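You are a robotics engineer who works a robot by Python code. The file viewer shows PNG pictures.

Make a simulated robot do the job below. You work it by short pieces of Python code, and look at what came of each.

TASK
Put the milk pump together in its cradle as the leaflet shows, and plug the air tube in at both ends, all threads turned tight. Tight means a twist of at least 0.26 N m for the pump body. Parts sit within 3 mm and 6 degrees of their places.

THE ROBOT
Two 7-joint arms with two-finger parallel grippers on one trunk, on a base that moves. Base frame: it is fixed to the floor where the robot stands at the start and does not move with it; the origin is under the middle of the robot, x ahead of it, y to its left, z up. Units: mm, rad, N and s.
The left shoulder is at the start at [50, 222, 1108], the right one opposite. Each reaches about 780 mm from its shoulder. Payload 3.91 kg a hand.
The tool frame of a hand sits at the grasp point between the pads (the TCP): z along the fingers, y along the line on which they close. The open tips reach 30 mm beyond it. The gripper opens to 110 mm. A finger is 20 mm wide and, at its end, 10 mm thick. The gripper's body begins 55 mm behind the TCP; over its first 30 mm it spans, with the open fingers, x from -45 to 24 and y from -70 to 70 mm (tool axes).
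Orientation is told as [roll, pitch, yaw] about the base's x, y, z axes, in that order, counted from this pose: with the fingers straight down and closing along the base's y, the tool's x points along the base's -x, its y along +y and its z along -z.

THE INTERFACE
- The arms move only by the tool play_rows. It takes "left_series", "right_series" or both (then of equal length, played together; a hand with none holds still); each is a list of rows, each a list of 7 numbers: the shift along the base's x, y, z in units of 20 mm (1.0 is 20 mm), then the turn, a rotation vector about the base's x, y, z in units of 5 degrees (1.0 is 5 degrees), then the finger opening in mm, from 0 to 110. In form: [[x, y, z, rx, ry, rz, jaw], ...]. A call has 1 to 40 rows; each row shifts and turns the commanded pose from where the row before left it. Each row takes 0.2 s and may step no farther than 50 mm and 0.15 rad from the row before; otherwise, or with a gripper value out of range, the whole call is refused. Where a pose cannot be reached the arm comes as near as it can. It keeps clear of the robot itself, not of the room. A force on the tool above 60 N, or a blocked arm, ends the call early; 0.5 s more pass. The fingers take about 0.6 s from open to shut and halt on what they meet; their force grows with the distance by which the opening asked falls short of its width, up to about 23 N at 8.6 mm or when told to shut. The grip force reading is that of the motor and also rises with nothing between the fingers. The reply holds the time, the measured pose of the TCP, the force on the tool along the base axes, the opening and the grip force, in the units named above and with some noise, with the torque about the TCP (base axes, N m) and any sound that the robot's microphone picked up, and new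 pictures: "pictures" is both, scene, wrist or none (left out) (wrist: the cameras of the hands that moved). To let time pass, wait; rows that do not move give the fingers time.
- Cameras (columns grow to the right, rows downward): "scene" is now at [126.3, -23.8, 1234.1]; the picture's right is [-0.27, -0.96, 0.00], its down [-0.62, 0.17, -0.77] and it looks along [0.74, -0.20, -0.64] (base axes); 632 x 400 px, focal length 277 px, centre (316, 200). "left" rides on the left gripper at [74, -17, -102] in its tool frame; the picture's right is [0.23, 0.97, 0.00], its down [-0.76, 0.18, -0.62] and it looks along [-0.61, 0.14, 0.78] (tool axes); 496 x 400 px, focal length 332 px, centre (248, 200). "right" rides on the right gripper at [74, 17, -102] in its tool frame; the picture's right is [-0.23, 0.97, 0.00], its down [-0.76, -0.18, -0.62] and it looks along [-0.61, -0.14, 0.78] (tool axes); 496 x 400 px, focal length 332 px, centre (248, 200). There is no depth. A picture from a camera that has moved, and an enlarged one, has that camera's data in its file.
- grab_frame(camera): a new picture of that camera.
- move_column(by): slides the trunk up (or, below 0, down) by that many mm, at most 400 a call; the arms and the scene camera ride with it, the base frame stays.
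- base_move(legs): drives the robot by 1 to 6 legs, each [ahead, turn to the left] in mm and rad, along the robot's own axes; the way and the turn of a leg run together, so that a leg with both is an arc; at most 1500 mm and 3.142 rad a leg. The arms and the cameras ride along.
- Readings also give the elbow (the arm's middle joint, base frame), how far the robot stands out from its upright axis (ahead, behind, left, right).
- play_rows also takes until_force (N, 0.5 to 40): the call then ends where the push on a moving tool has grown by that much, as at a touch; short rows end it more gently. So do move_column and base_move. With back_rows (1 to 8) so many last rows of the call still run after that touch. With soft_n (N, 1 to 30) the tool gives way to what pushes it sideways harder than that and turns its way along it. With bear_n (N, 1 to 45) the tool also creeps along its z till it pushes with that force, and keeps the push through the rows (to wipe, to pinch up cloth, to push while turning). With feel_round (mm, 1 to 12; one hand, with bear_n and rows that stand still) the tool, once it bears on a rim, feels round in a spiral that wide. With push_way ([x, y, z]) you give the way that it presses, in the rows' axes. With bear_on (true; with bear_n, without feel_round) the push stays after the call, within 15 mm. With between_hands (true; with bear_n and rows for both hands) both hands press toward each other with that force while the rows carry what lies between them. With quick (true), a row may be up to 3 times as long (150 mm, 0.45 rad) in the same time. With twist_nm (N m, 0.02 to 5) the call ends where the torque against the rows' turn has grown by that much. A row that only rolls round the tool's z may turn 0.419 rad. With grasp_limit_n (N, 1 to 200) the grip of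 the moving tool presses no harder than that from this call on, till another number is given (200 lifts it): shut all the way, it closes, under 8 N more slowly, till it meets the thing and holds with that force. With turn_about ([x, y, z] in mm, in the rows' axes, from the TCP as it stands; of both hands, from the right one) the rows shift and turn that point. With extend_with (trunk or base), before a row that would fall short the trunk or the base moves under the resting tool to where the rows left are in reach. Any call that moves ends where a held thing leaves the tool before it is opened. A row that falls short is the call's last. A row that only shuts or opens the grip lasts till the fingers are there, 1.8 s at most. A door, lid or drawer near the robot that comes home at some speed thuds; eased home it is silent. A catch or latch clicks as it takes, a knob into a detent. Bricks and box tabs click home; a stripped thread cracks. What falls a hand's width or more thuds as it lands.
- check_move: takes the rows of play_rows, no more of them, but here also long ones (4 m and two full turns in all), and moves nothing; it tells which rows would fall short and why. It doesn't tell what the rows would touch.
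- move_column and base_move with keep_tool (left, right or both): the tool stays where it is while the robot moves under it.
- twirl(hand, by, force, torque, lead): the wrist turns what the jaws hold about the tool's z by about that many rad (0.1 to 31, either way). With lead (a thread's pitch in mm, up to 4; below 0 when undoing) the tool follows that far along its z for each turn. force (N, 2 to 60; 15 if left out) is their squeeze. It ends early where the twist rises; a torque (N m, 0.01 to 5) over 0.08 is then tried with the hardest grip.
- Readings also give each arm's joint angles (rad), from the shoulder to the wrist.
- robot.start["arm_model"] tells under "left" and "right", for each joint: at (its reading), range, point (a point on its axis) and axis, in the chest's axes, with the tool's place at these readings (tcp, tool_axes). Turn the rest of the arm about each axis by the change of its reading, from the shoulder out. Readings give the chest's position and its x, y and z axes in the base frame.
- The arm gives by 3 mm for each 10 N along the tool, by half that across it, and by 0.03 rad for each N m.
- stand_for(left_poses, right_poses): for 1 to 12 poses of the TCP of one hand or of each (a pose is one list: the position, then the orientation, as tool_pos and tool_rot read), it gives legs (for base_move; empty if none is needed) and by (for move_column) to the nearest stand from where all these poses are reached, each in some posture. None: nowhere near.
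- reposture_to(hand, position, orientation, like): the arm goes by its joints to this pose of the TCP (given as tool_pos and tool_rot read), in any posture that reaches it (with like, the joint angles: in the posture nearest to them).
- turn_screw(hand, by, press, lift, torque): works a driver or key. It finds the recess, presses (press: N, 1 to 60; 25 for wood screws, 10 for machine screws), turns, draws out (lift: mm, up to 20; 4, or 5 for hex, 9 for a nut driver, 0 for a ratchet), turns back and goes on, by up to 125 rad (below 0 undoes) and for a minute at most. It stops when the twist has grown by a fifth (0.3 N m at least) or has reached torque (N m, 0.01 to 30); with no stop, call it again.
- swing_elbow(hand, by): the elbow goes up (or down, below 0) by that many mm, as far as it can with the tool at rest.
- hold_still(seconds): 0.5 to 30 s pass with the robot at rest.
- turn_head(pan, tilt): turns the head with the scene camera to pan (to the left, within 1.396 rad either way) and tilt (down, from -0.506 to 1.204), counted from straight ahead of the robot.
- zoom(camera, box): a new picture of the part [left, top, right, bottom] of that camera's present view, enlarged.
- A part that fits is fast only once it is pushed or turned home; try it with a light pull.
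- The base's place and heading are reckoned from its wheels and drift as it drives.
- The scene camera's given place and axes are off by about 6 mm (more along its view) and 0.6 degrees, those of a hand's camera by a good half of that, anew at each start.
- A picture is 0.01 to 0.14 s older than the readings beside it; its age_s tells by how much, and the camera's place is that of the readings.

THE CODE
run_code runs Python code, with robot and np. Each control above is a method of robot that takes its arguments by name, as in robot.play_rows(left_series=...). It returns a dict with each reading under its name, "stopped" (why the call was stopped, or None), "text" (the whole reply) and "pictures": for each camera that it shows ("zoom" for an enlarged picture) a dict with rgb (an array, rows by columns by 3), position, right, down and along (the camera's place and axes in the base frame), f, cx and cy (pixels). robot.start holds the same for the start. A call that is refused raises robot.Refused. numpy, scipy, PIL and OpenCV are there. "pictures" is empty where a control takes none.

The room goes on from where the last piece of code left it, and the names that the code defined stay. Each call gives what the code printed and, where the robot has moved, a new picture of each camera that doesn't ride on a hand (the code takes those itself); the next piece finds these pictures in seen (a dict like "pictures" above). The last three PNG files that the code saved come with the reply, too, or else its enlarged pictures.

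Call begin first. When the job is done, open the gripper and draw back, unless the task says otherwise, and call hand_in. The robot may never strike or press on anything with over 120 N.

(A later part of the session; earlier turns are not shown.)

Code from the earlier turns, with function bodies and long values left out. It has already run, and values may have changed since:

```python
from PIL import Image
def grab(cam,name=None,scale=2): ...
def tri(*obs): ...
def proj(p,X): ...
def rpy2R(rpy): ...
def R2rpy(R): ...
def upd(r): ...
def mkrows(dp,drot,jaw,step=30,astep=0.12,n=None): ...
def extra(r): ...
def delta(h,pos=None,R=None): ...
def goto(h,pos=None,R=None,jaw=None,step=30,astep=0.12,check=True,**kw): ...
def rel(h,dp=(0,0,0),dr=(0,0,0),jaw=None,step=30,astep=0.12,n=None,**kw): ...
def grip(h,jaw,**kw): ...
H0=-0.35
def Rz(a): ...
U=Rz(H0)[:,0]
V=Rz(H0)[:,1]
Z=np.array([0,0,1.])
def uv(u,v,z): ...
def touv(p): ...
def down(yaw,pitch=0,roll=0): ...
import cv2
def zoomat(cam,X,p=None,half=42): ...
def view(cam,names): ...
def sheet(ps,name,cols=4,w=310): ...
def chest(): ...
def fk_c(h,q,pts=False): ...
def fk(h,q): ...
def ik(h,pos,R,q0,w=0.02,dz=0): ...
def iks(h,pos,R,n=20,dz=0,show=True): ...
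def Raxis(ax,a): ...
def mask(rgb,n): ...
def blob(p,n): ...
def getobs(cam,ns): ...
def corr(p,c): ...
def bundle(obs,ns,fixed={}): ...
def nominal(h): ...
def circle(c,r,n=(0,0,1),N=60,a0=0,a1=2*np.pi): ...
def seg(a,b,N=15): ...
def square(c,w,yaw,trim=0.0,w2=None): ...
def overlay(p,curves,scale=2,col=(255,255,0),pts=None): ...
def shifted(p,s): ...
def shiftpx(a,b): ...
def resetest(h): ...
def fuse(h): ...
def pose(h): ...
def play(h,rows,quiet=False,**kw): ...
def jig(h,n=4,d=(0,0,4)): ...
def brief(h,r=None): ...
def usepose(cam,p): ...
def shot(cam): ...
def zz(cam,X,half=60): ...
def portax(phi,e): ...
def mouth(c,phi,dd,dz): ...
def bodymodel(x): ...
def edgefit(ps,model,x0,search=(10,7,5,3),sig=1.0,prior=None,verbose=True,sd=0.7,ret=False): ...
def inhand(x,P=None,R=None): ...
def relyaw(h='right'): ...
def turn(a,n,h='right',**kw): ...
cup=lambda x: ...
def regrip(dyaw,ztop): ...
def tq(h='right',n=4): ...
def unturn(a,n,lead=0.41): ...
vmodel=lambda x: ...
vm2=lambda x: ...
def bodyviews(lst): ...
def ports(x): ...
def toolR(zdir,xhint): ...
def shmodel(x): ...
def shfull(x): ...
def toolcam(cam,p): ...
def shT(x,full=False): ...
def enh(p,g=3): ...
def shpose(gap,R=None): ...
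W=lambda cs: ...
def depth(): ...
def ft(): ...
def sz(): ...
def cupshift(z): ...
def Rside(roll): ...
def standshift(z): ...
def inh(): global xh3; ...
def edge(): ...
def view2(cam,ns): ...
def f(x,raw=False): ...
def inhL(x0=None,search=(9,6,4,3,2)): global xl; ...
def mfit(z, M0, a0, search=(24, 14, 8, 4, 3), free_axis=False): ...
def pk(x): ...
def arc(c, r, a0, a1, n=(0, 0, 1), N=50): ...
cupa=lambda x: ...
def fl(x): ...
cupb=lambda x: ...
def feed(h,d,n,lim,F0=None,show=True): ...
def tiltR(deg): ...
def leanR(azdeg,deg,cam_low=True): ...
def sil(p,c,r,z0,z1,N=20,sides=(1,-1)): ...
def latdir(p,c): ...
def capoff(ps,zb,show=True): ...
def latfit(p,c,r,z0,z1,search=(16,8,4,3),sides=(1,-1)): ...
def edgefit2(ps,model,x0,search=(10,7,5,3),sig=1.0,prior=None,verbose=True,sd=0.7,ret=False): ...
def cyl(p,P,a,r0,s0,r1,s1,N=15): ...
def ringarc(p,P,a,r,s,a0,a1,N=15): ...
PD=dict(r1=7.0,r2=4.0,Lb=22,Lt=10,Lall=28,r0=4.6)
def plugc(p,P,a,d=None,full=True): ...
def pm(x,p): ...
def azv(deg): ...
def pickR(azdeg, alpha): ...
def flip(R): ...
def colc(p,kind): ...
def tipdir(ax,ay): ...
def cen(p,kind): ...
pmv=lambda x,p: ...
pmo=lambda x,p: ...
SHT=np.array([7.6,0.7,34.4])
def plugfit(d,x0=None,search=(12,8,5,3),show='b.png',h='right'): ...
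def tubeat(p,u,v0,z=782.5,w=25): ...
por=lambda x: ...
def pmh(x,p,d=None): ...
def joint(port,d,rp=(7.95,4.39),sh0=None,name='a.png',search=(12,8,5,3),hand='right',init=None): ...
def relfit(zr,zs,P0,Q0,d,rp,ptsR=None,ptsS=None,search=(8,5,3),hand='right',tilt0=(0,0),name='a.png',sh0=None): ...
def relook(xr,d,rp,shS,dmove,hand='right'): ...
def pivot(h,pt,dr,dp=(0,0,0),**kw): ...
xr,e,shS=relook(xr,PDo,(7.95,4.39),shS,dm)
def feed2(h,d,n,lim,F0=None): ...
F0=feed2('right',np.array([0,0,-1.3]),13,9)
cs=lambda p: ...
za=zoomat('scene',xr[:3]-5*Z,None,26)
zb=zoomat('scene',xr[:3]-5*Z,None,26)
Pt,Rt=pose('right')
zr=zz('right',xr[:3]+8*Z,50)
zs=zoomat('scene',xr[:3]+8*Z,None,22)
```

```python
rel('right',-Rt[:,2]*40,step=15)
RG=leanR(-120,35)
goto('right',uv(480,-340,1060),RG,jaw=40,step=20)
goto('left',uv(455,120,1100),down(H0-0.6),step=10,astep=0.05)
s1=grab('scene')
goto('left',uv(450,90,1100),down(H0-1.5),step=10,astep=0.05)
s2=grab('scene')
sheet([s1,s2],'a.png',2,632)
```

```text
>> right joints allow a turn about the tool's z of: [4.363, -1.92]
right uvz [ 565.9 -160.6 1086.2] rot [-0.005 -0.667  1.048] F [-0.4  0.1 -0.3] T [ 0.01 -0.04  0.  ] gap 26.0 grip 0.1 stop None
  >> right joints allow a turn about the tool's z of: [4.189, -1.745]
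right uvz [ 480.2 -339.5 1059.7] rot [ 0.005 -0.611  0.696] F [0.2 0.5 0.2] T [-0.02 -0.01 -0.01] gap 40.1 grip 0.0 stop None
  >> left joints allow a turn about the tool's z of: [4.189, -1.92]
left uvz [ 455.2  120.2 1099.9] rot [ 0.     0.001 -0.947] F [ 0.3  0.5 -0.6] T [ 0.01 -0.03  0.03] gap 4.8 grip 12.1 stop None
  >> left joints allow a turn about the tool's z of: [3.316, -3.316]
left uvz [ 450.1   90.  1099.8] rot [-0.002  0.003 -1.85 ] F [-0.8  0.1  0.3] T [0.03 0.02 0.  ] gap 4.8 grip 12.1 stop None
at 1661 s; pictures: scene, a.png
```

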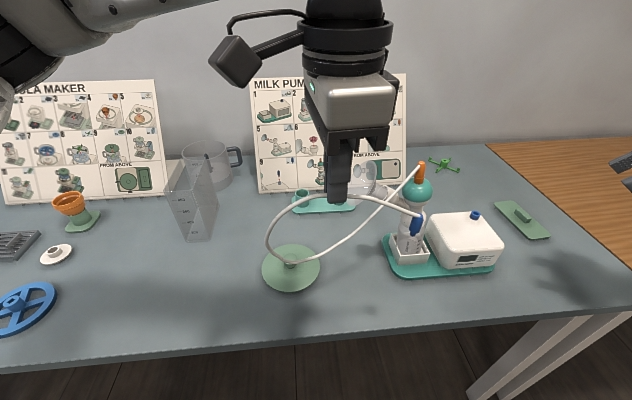

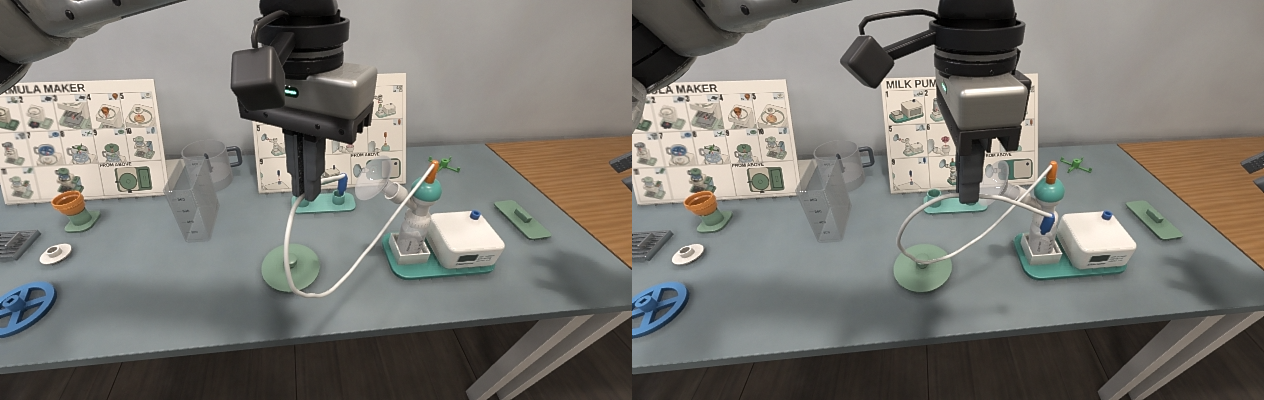

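```python
za=zoomat('scene',uv(577,-90,900),None,85)
goto('left',uv(445,10,1090),down(H0-1.5),step=8)
zb=zoomat('scene',uv(577,-90,900),None,85);s1=grab('scene')
sheet([za,zb],'a.png',2,632)
```

```text
>> left joints allow a turn about the tool's z of: [3.316, -3.316]
left uvz [ 445.    10.3 1089.6] rot [-0.002  0.003 -1.848] F [-1.1 -0.5 -0.1] T [ 0.01 -0.02  0.03] gap 4.8 grip 11.9 stop None
at 1665 s; pictures: scene, a.png
```

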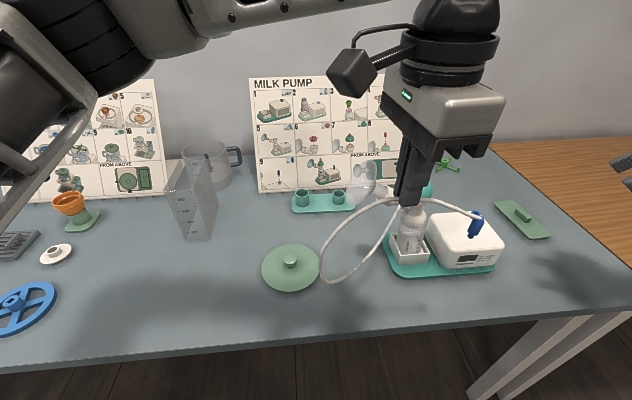

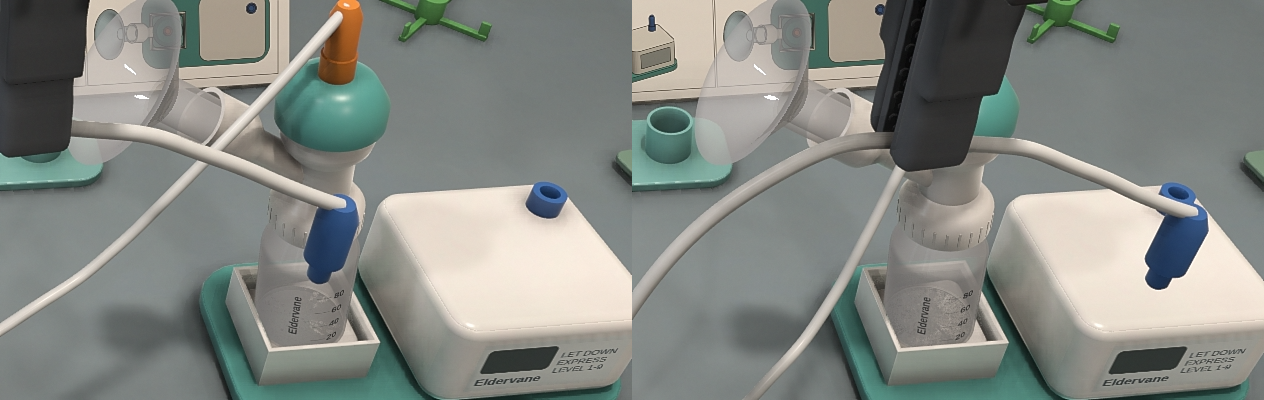

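```python
goto('left',uv(462,-30,1075),down(H0-1.5),step=8)
upd(robot.hold_still(seconds=2))
ps=grab('scene');print(colc(ps,'blue'))
goto('right',uv(425,-225,1050),RG,step=15)
jig('right',2,d=(0,0,3))
p1=shot('right');ps=grab('scene');print(colc(p1,'blue'),colc(ps,'blue'))
Image.fromarray(cv2.resize(p1['rgb'],None,fx=2,fy=2,interpolation=cv2.INTER_CUBIC)).save('a.png')
```

```text
>> left joints allow a turn about the tool's z of: [3.142, -3.316]
left uvz [ 462.1  -29.6 1075.3] rot [ 0.005 -0.009 -1.849] F [-0.2 -0.5 -0.3] T [ 0.01  0.   -0.01] gap 4.8 grip 11.8 stop None
[(1206, array([ 23.3, 303.9])), (171, array([495.5, 216.5])), (40, array([477.3, 211. ])), (36, array([  5.9, 297.9]))]
  >> right joints allow a turn about the tool's z of: [3.84, -2.269]
right uvz [ 424.8 -224.7 1049.2] rot [ 0.003 -0.61   0.697] F [ 0.4 -0.5 -1. ] T [-0.03  0.02 -0.03] gap 40.1 grip 0.0 stop None
[(702, array([277.2, 148.3])), (294, array([45.6, 46.1])), (156, array([410.3, 165. ])), (72, array([411.4, 157.4]))] [(1238, array([ 22.7, 303.9])), (169, array([495.5, 216.6])), (38, array([477.4, 210.9]))]
at 1674 s; pictures: scene, a.png
```

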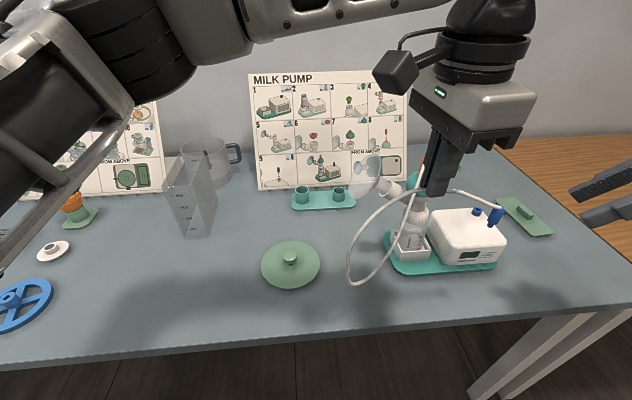

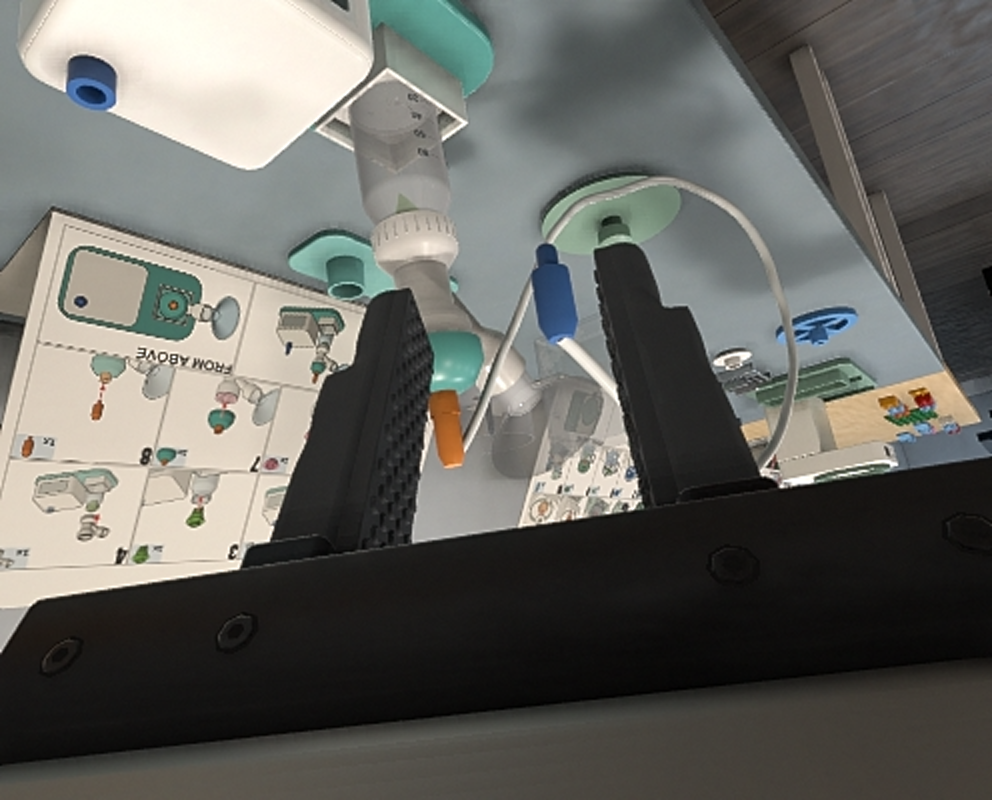

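```python
BPl,res=tri((p1,277.2,148.3),(ps,495.5,216.6));print(touv(BPl),res)
z1=zz('right',BPl,40)
goto('right',BPl-RG@np.array([-8,0,72]),RG,step=10)
jig('right',2,d=(0,0,3))
z2=zz('right',BPl,50)
c,res=tri(cen(z1,'blue'),cen(z2,'blue'));print(touv(c),res)
xo,cm=edgefit2([z1,z2],pmv,np.r_[c-10*Z,0,0],search=(16,10,6,4,3),ret=True,prior=lambda x:x[3:5]*10)
print(touv(xo[:3]))
G=xo[:3]-RG@SHT
goto('right',G-RG[:,2]*35,RG,step=10)
goto('right',G,RG,step=6)
za=zz('right',xo[:3]+8*Z,65)
Pt,Rt=pose('right')
x1=edgefit2([za],pmv,xo,search=(14,8,5,3),sd=0.01,prior=lambda x:np.r_[x[3:5]*100,(x[:3]-xo[:3])*0.5]);print((x1[:3]-Pt)@Rt)
sheet([overlay(p,pmv(xo,p)) for p in cm]+[overlay(za,pmv(x1,za))],'a.png',3,520)
```

```text
[ 465.531 -137.659  987.948] [0.3, 0.3]
  >> right joints allow a turn about the tool's z of: [3.665, -2.443]
right uvz [ 441.7 -178.9 1042.5] rot [-0.003 -0.613  0.702] F [0.9 0.6 0.2] T [0.   0.04 0.03] gap 40.1 grip 0.1 stop None
[ 467.424 -134.6    986.962] [0.2, 0.2]
fit [ 391.161 -288.278  978.135   -0.011   -0.009] median res px 0.47 n 180 shifts [ 0.3 -0.  -0.3  0. ]
[ 466.296 -136.672  978.135]
  >> right joints allow a turn about the tool's z of: [3.665, -2.443]
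right uvz [ 450.3 -166.  1039.4] rot [ 0.007 -0.606  0.696] F [0.3 0.2 0.2] T [ 0.01 -0.01  0.01] gap 40.1 grip 0.1 stop None
  >> right joints allow a turn about the tool's z of: [3.665, -2.443]
right uvz [ 460.1 -148.7 1010.6] rot [-0.003 -0.612  0.7  ] F [0.3 0.5 0.8] T [ 0.03 -0.04 -0.03] gap 40.1 grip 0.0 stop None
fit [ 391.182 -288.177  979.652   -0.007    0.001] median res px 0.26 n 94 shifts [-0. -0.]
[ 6.616  0.711 33.097]
at 1680 s; pictures: scene, a.png
```

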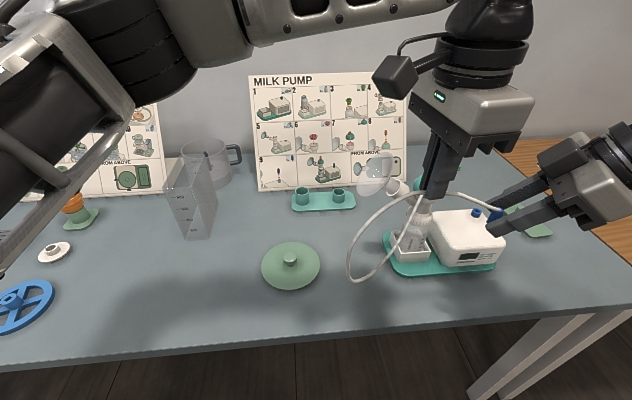

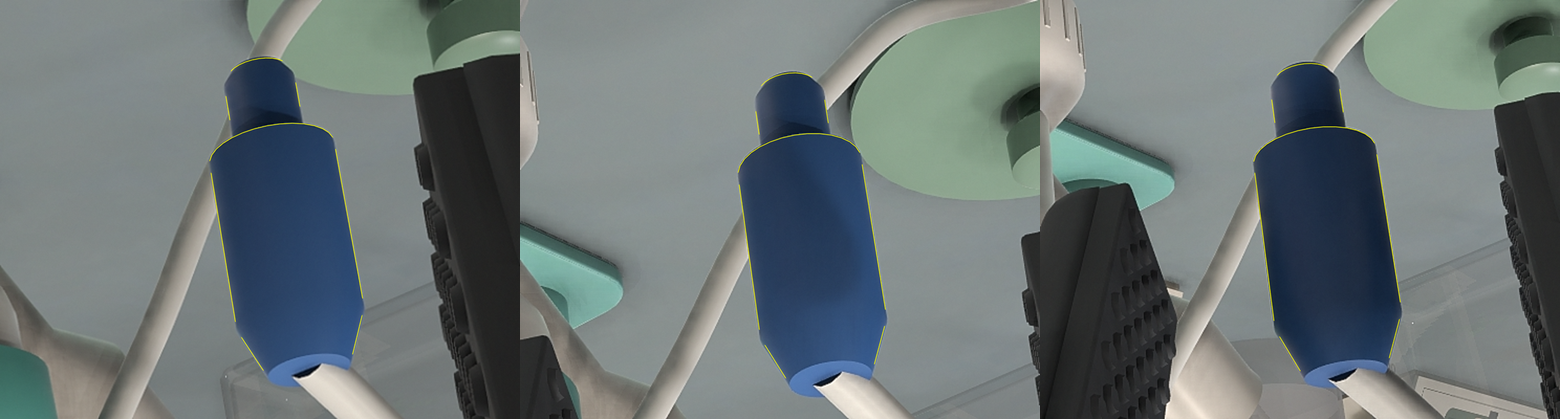

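```python
rel('right',Rt@np.array([-1.0,0,-1.9]),jaw=22,n=2,quiet=True)
grip('right',0,grasp_limit_n=6)
grip('right',0,grasp_limit_n=200);upd(robot.hold_still(seconds=1))
Pt,Rt=pose('right');tail=Pt+Rt@np.array([7.6,0.5,35])+26*Z
Pl,Rl=pose('left');ft=Pl+Rl[:,2]*28;L=np.linalg.norm(ft-tail);print(L,touv(ft),touv(tail))
L=L-3
for el,az,ln in [(5,95,8),(-12,103,18),(-28,112,28)]:
    R=leanR(az,ln);p=tail+L*(np.cos(np.radians(el))*azv(az)+np.sin(np.radians(el))*Z)
    goto('left',p-R[:,2]*28,R,step=8,astep=0.04,until_force=3)
s1=grab('scene')
sheet([s1,zz('right',tail-20*Z,65)],'a.png',2,632)
```

```text
>> right joints allow a turn about the tool's z of: [3.665, -2.443]
right uvz [ 460.  -149.  1012.8] rot [-0.003 -0.612  0.7  ] F [-0.2  0.4 -0.5] T [ 0.02 -0.02  0.  ] gap 13.5 grip 6.2 stop None
  >> right joints allow a turn about the tool's z of: [3.665, -2.443]
right uvz [ 460.  -149.  1012.8] rot [-0.003 -0.612  0.7  ] F [ 0.3 -0.5  0.3] T [ 0.01 -0.01 -0.01] gap 12.6 grip 20.4 stop None
114.93509699755914 [ 462.156  -29.681 1047.265] [ 466.597 -136.759 1005.735]
  >> left joints allow a turn about the tool's z of: [3.316, -2.793]
left uvz [ 456.7  -21.6 1043.3] rot [-0.004 -0.144 -1.836] F [0.5 2.5 0.2] T [0.07 0.01 0.02] gap 4.8 grip 11.6 stop None
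  >> left joints allow a turn about the tool's z of: [3.491, -2.443]
left uvz [ 440.1  -22.  1008.9] rot [-0.001 -0.313 -1.691] F [-0.1  0.9 -0.2] T [0.04 0.01 0.02] gap 4.8 grip 11.6 stop None
  >> left joints allow a turn about the tool's z of: [4.014, -2.618]
left uvz [424.8 -32.7 977.9] rot [ 0.    -0.489 -1.546] F [-0.8  0.1 -1.1] T [0.02 0.02 0.03] gap 4.8 grip 11.6 stop None
at 1690 s; pictures: scene, a.png
```

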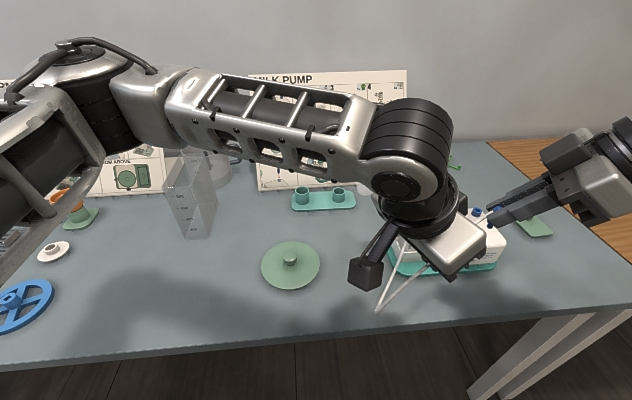

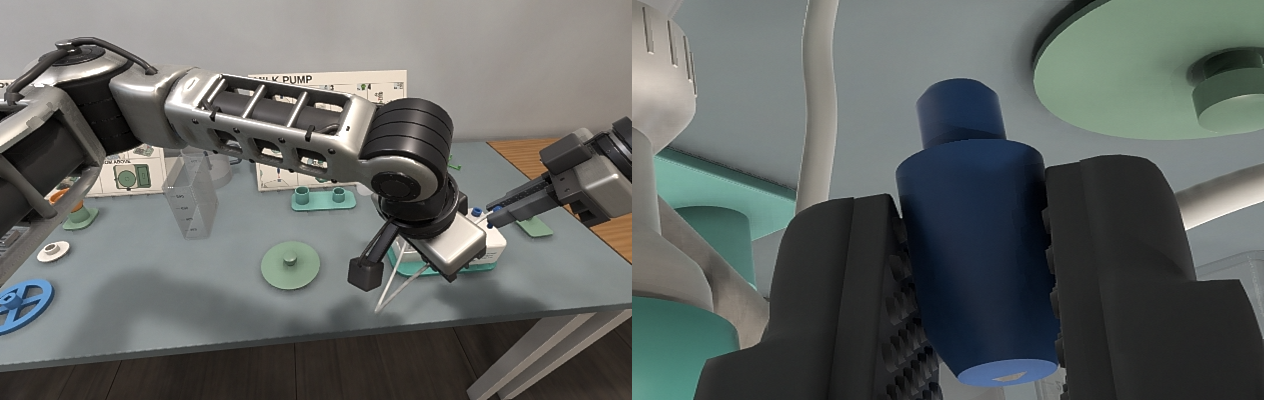

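```python
grip('left',34)
Pl,Rl=pose('left')
rel('left',-Rl[:,2]*40,step=8,until_force=3)
p1=shot('left')
goto('left',uv(440,110,1080),leanR(100,20),step=20)
s1=grab('scene')
sheet([p1,zoomat('scene',uv(520,-110,890),None,130)],'a.png',2,632)
```

```text
>> left joints allow a turn about the tool's z of: [4.014, -2.618]
left uvz [424.8 -32.7 977.9] rot [ 0.001 -0.491 -1.537] F [ 0.   0.4 -0.5] T [ 0.02  0.   -0.03] gap 33.7 grip 0.0 stop None
  >> left joints allow a turn about the tool's z of: [3.84, -2.094]
left uvz [ 417.7  -15.2 1013.1] rot [ 0.001 -0.491 -1.537] F [-0.1  0.2  0.2] T [ 0.    0.   -0.01] gap 33.7 grip 0.0 stop None
  >> left joints allow a turn about the tool's z of: [3.491, -2.618]
left uvz [ 440.5  110.  1079.8] rot [ 0.004 -0.347 -1.754] F [ 0.2 -0.1 -0.8] T [ 0.01 -0.01  0.01] gap 33.7 grip 0.1 stop None
at 1696 s; pictures: scene, a.png
```

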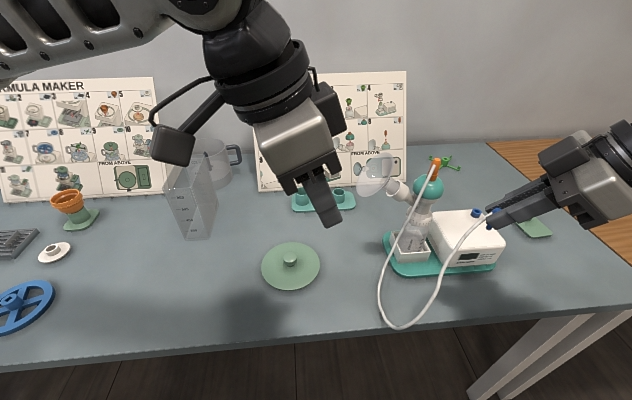

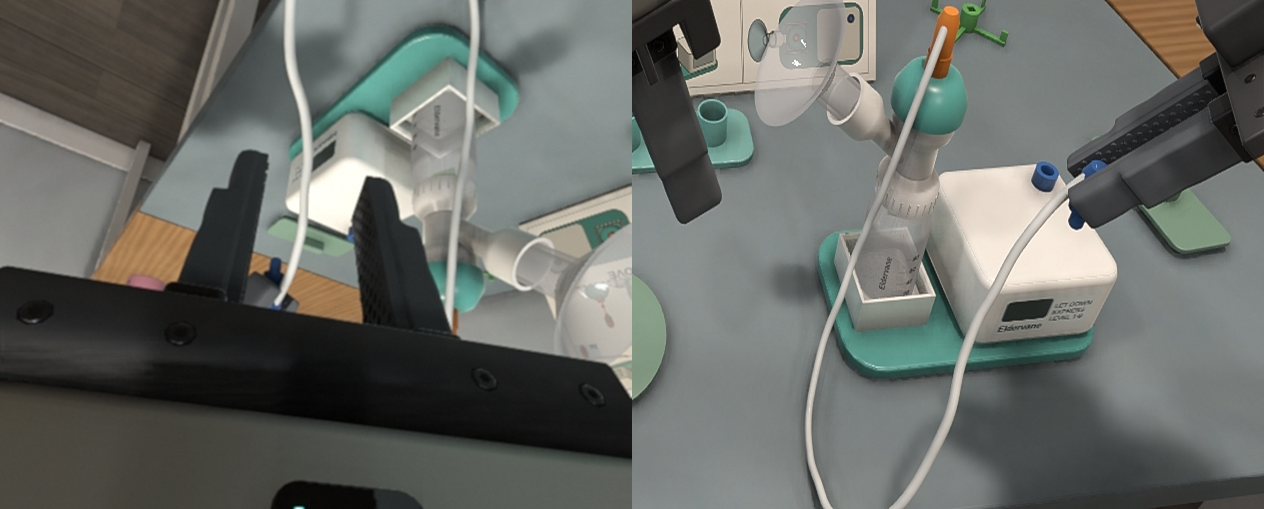

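```python
goto('right',uv(480,-240,1005),RG,step=10)
goto('right',uv(560,-270,965),RG,step=10)
jig('right',2,d=(0,0,3))
p1=shot('right');print(colc(p1,'blue'))
BPp=uv(607,-243,868)
z1=zz('right',BPp,45)
goto('right',BPp-RG@np.array([7.6,0.5,35])+32*Z,RG,step=8)
jig('right',2,d=(0,0,3))
z2=zz('right',BPp,50)
zs=zoomat('scene',BPp+15*Z,None,22)
sheet([p1,z1,z2,zs],'a.png',2,640)
```

```text
>> right joints allow a turn about the tool's z of: [4.014, -2.094]
right uvz [ 480.3 -240.  1005.3] rot [ 0.    -0.615  0.693] F [-1.4  0.4  0. ] T [0.04 0.   0.  ] gap 12.7 grip 20.6 stop None
  >> right joints allow a turn about the tool's z of: [4.189, -1.745]
right uvz [ 560.1 -269.8  964.5] rot [-0.003 -0.606  0.695] F [ 0.4 -0.3 -0.7] T [ 0.01  0.01 -0.01] gap 12.7 grip 20.8 stop None
[(652, array([249.4, 131.7])), (466, array([207.4,  71. ])), (208, array([477.3, 183.2])), (119, array([259.6, 180.1])), (20, array([492.3, 174.2]))]
  >> right joints allow a turn about the tool's z of: [4.189, -1.745]
right uvz [ 600.5 -255.3  933.2] rot [ 0.003 -0.611  0.7  ] F [-1.3 -0.5  0.5] T [0.01 0.02 0.04] gap 12.7 grip 20.7 stop None
at 1707 s; pictures: scene, a.png
```

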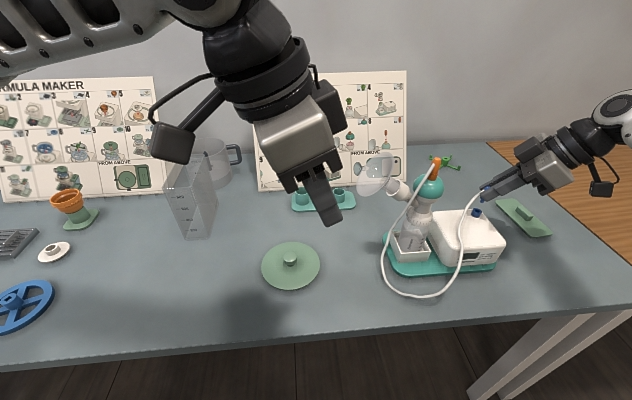

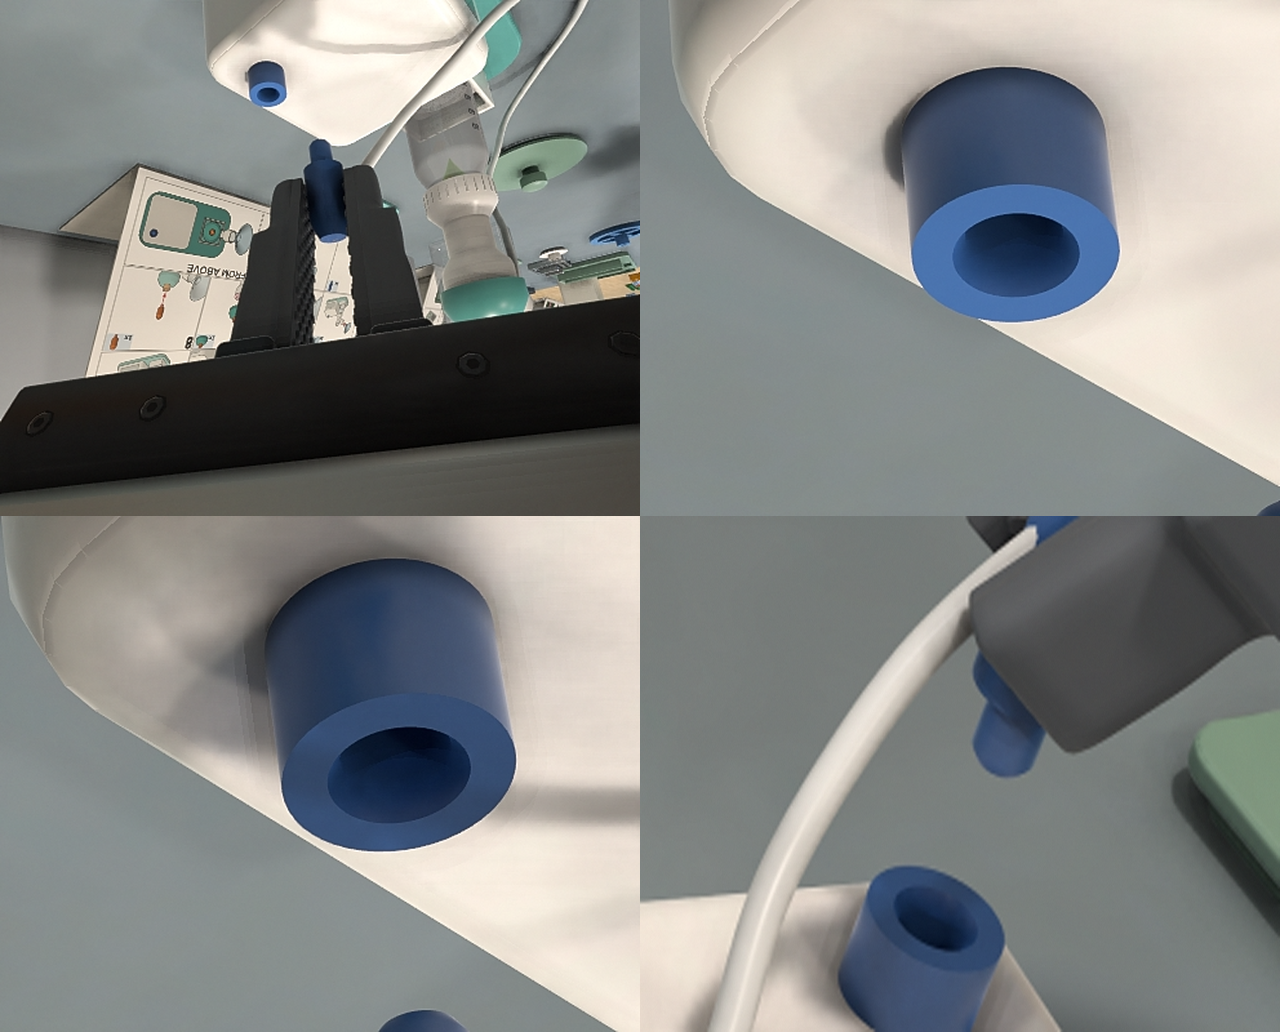

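```python
s=496/640
c,res=tri((z1,(1015-640)*s,253*s),(z2,398*s,(773-516)*s));print(touv(c),res)
xp,cm=edgefit([z1,z2],pk,np.r_[c,9,5.4],search=(12,8,5,3),ret=True);print(touv(xp[:3]))
BPp=xp[:3].copy();RPb=tuple(xp[3:5])
SHc=np.array([8.0,0.3,34.5])
goto('right',BPp-RG@SHc+19*Z,RG,step=5)
zr,zs=joint(BPp,PD)
Pt,Rt=pose('right');sh=Pt+Rt@SHc
Image.fromarray(overlay(zr,pk(xp)+plugc(zr,sh,-Z,PD))).save('a.png');Image.fromarray(overlay(zs,[])).save('b.png')
```

```text
[ 607.449 -239.394  863.751] [0.3, 0.3]
fit [ 486.697 -434.171  865.731    9.091    5.535] median res px 0.24 n 243 shifts [-0.1  0.4  0.1 -0.4]
[ 606.066 -240.961  865.731]
  >> right joints allow a turn about the tool's z of: [4.189, -1.745]
right uvz [ 599.7 -252.6  917.8] rot [-0.004 -0.615  0.697] F [ 0.7 -0.2 -1. ] T [ 0.01  0.04 -0.02] gap 12.7 grip 20.4 stop None
at 1708 s; pictures: scene, a.png, b.png
```

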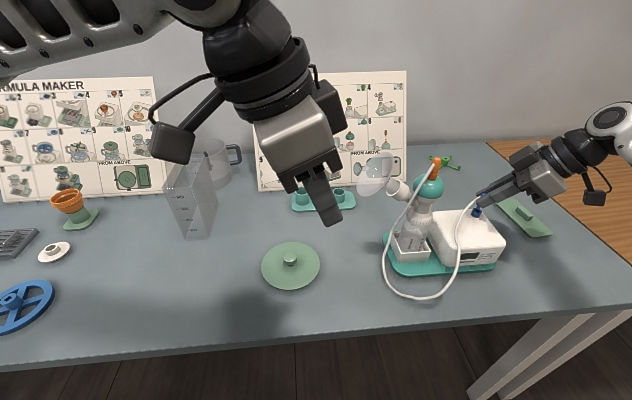

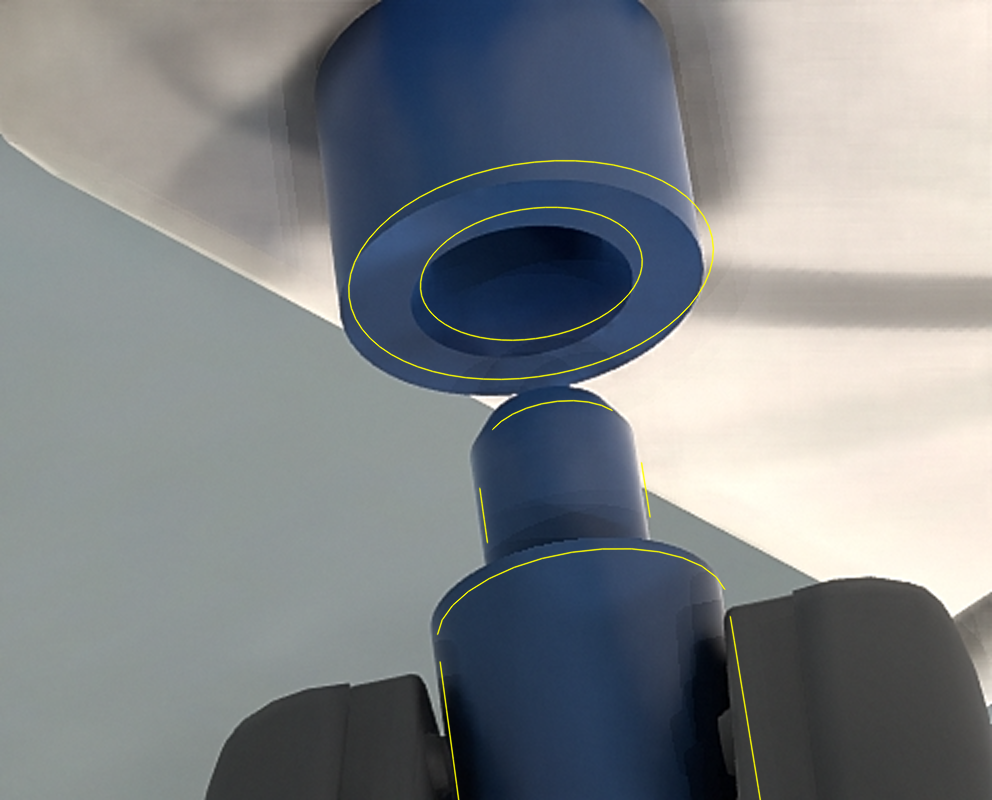

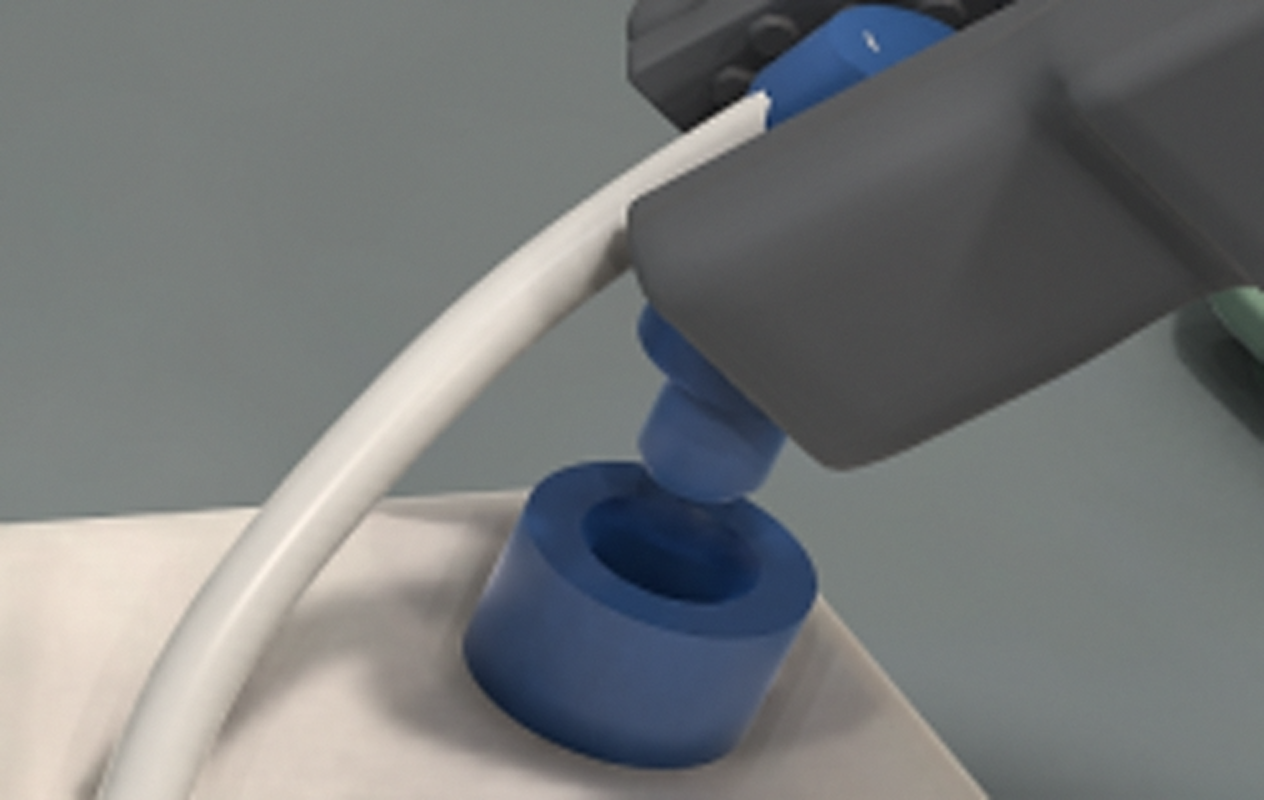

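```python
xr,e,shS=relfit(zr,zs,BPp,None,PD,(9.05,5.5),[(261,145),(276,215)],[(335,274),(352,228)],name='b.png')
dm=np.r_[-e[:2],-(e[2]-4)]
rel('right',dm,step=3,quiet=True)
xr,e,shS=relook(xr,PD,(9.05,5.5),shS,dm)
```

```text
init res [0.3, 0.3]
port [ 607.8 -242.3  864.4] shoulder in hand [ 9.4 -1.7 38.2] tilt [-0.044 -0.048] tip-port uvz [0.14 0.75 7.71]
port [ 609. -242.  863.] shoulder in hand [ 8.9 -1.7 41. ] tilt [-0.039 -0.061] tip-port uvz [-0.08  1.38  3.37]
at 1709 s; pictures: scene, b.png, a.png
```

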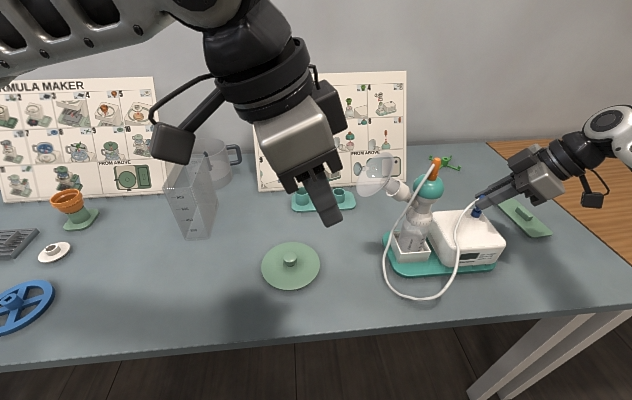

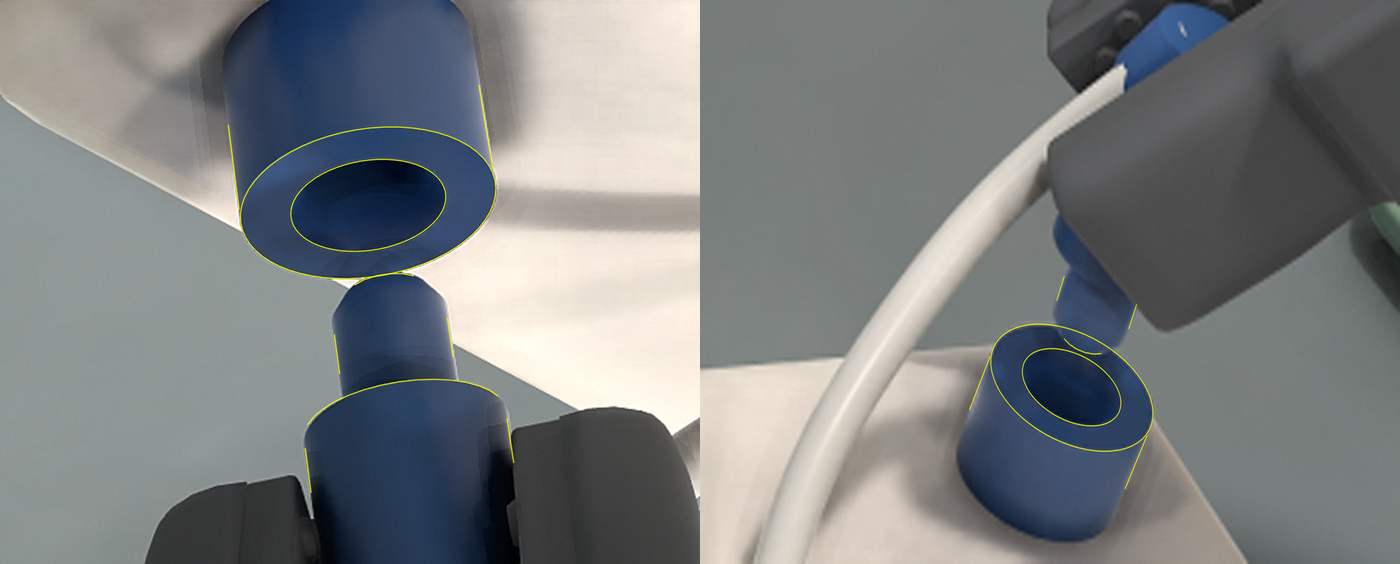

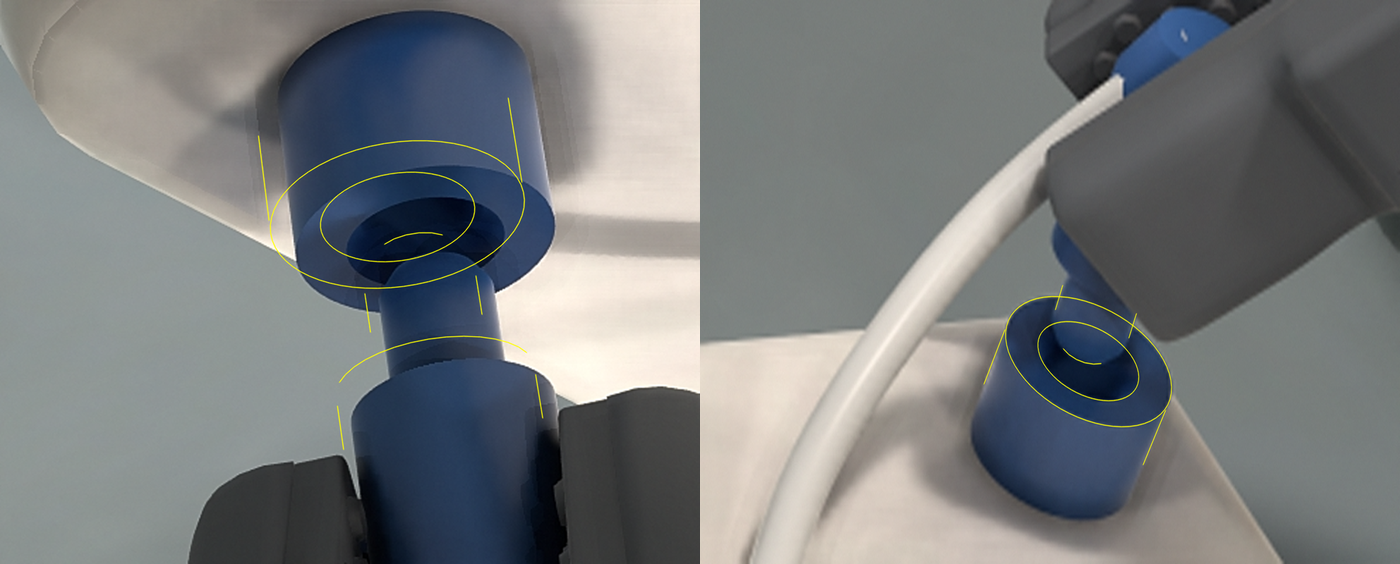

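```python
Pt,Rt=pose('right')
cs,cmz=None,None
mid=(xr[:3]+xr[3:6])/2
zr=zz('right',BPp+6*Z,52);zs=zoomat('scene',BPp+6*Z,None,20)
Image.fromarray(overlay(zr,pk(xp))).save('a.png');Image.fromarray(overlay(zs,[])).save('b.png')
```

```text
at 1709 s; pictures: a.png, b.png
```

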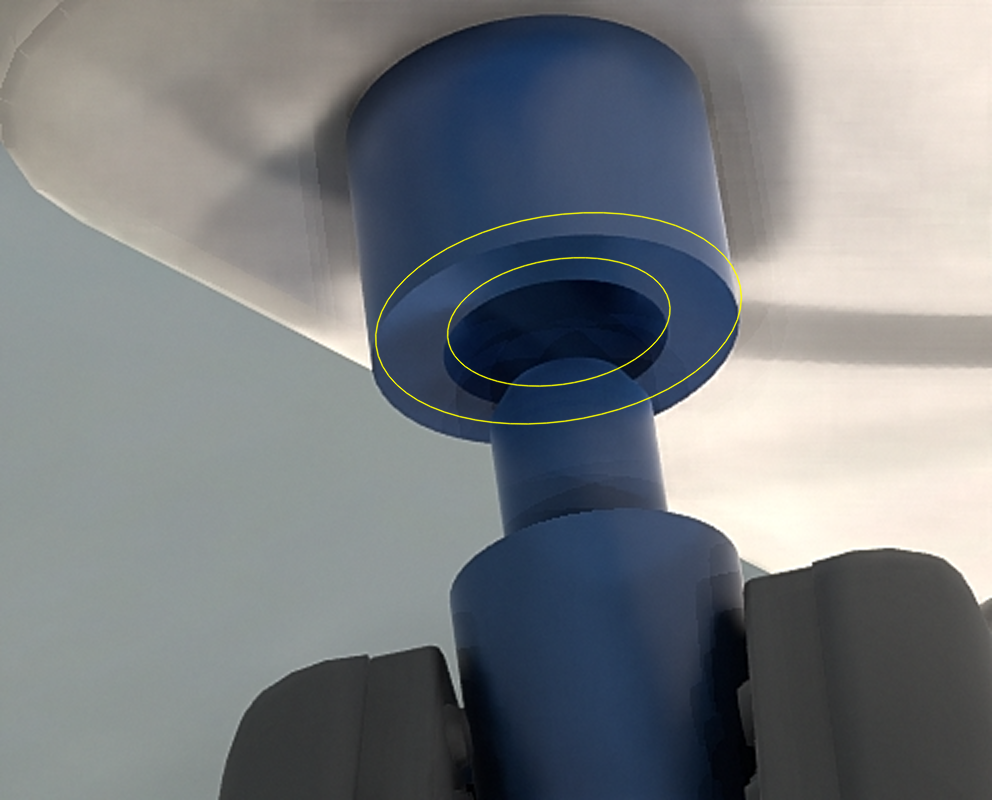

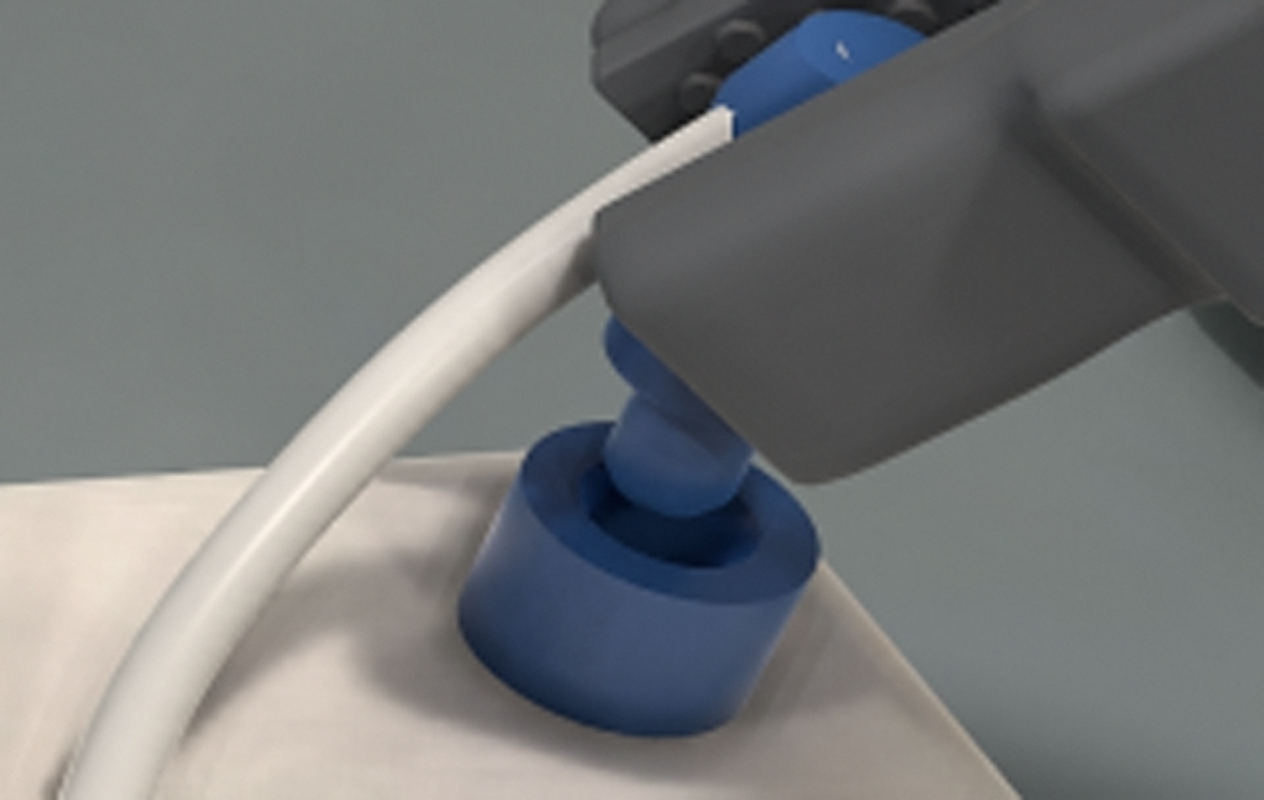

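```python
rel('right',-0.2*U-0.95*V-1*Z,quiet=True)
F0=feed2('right',np.array([0,0,-1.4]),16,13)
zr=zz('right',BPp+6*Z,60);zs=zoomat('scene',BPp+6*Z,None,20)
sheet([zr,zs],'a.png',2,700)
```

```text
went 1.4 F uvz [-0.1  0.2 -0.1] T [ 0.02 -0.03 -0.02]
went 2.8 F uvz [-1.   1.   1.2] T [ 0.04 -0.02  0.04]
went 4.2 F uvz [0.5 1.8 3. ] T [0.1  0.02 0.04]
went 5.6 F uvz [0.3 3.6 2. ] T [ 0.15 -0.02  0.03]
went 7.0 F uvz [0.  2.8 3.5] T [ 0.16 -0.02  0.04]
went 8.4 F uvz [-0.3  2.9  4.1] T [ 0.17 -0.03  0.02]
went 9.8 F uvz [-0.3  2.   4.6] T [ 0.13 -0.03 -0.02]
went 11.2 F uvz [-0.8  1.9  5.7] T [ 0.11 -0.    0.03]
went 12.6 F uvz [-2.3  1.1  7.5] T [0.14 0.11 0.05]
went 14.0 F uvz [-2.8  1.5  9.2] T [0.16 0.08 0.06]
  >> heard: snap
went 15.4 F uvz [-2.   2.   5.6] T [0.13 0.04 0.06]
at 1722 s; pictures: scene, a.png
```

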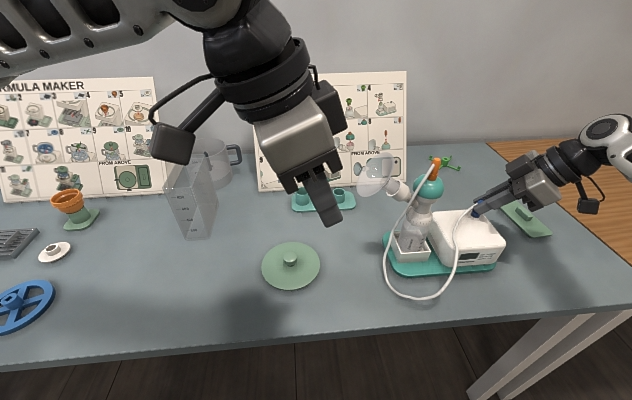

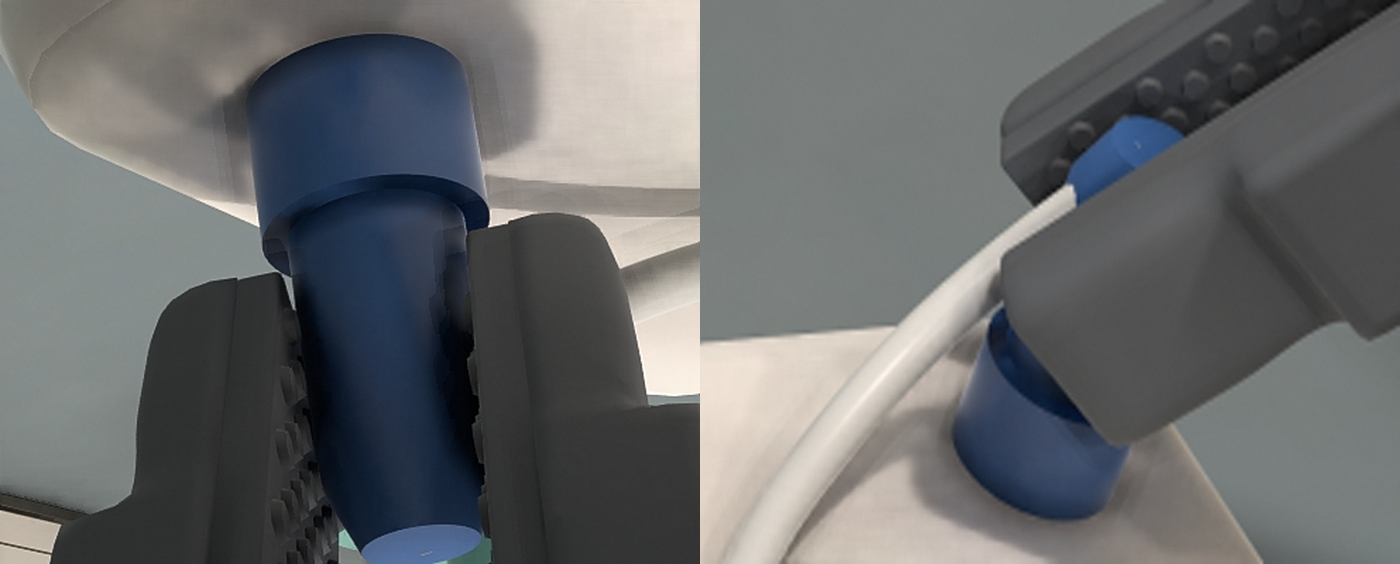

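```python
rel('right',-0.3*U+0.3*V,quiet=True)
for i in range(8):
    rel('right',np.array([0,0,1.0]),quiet=True);F=tq('right',2)[1]-F0;print(np.array([F@U,F@V,F[2]]).round(1))
    if F[2]<-2.5: break
zr=zz('right',BPp+6*Z,60)
for i in range(4):
    rel('right',np.array([0,0,-1.0]),quiet=True);F=tq('right',2)[1]-F0;print('back',np.array([F@U,F@V,F[2]]).round(1))
    if F[2]>0.5: break
Image.fromarray(zr['rgb']).save('a.png')
```

```text
[-0.1  0.8  4.4]
[0.8 0.6 2.4]
[ 0.2 -1.8  0.2]
[-0.1 -1.9  0.1]
[-1.4 -0.9  0.2]
[-1.7 -1.6  0.1]
[-2.  -1.9  0.1]
[-1.5 -0.6 -0.2]
back [-0.5 -0.1  2.8]
at 1737 s; pictures: scene, a.png
```

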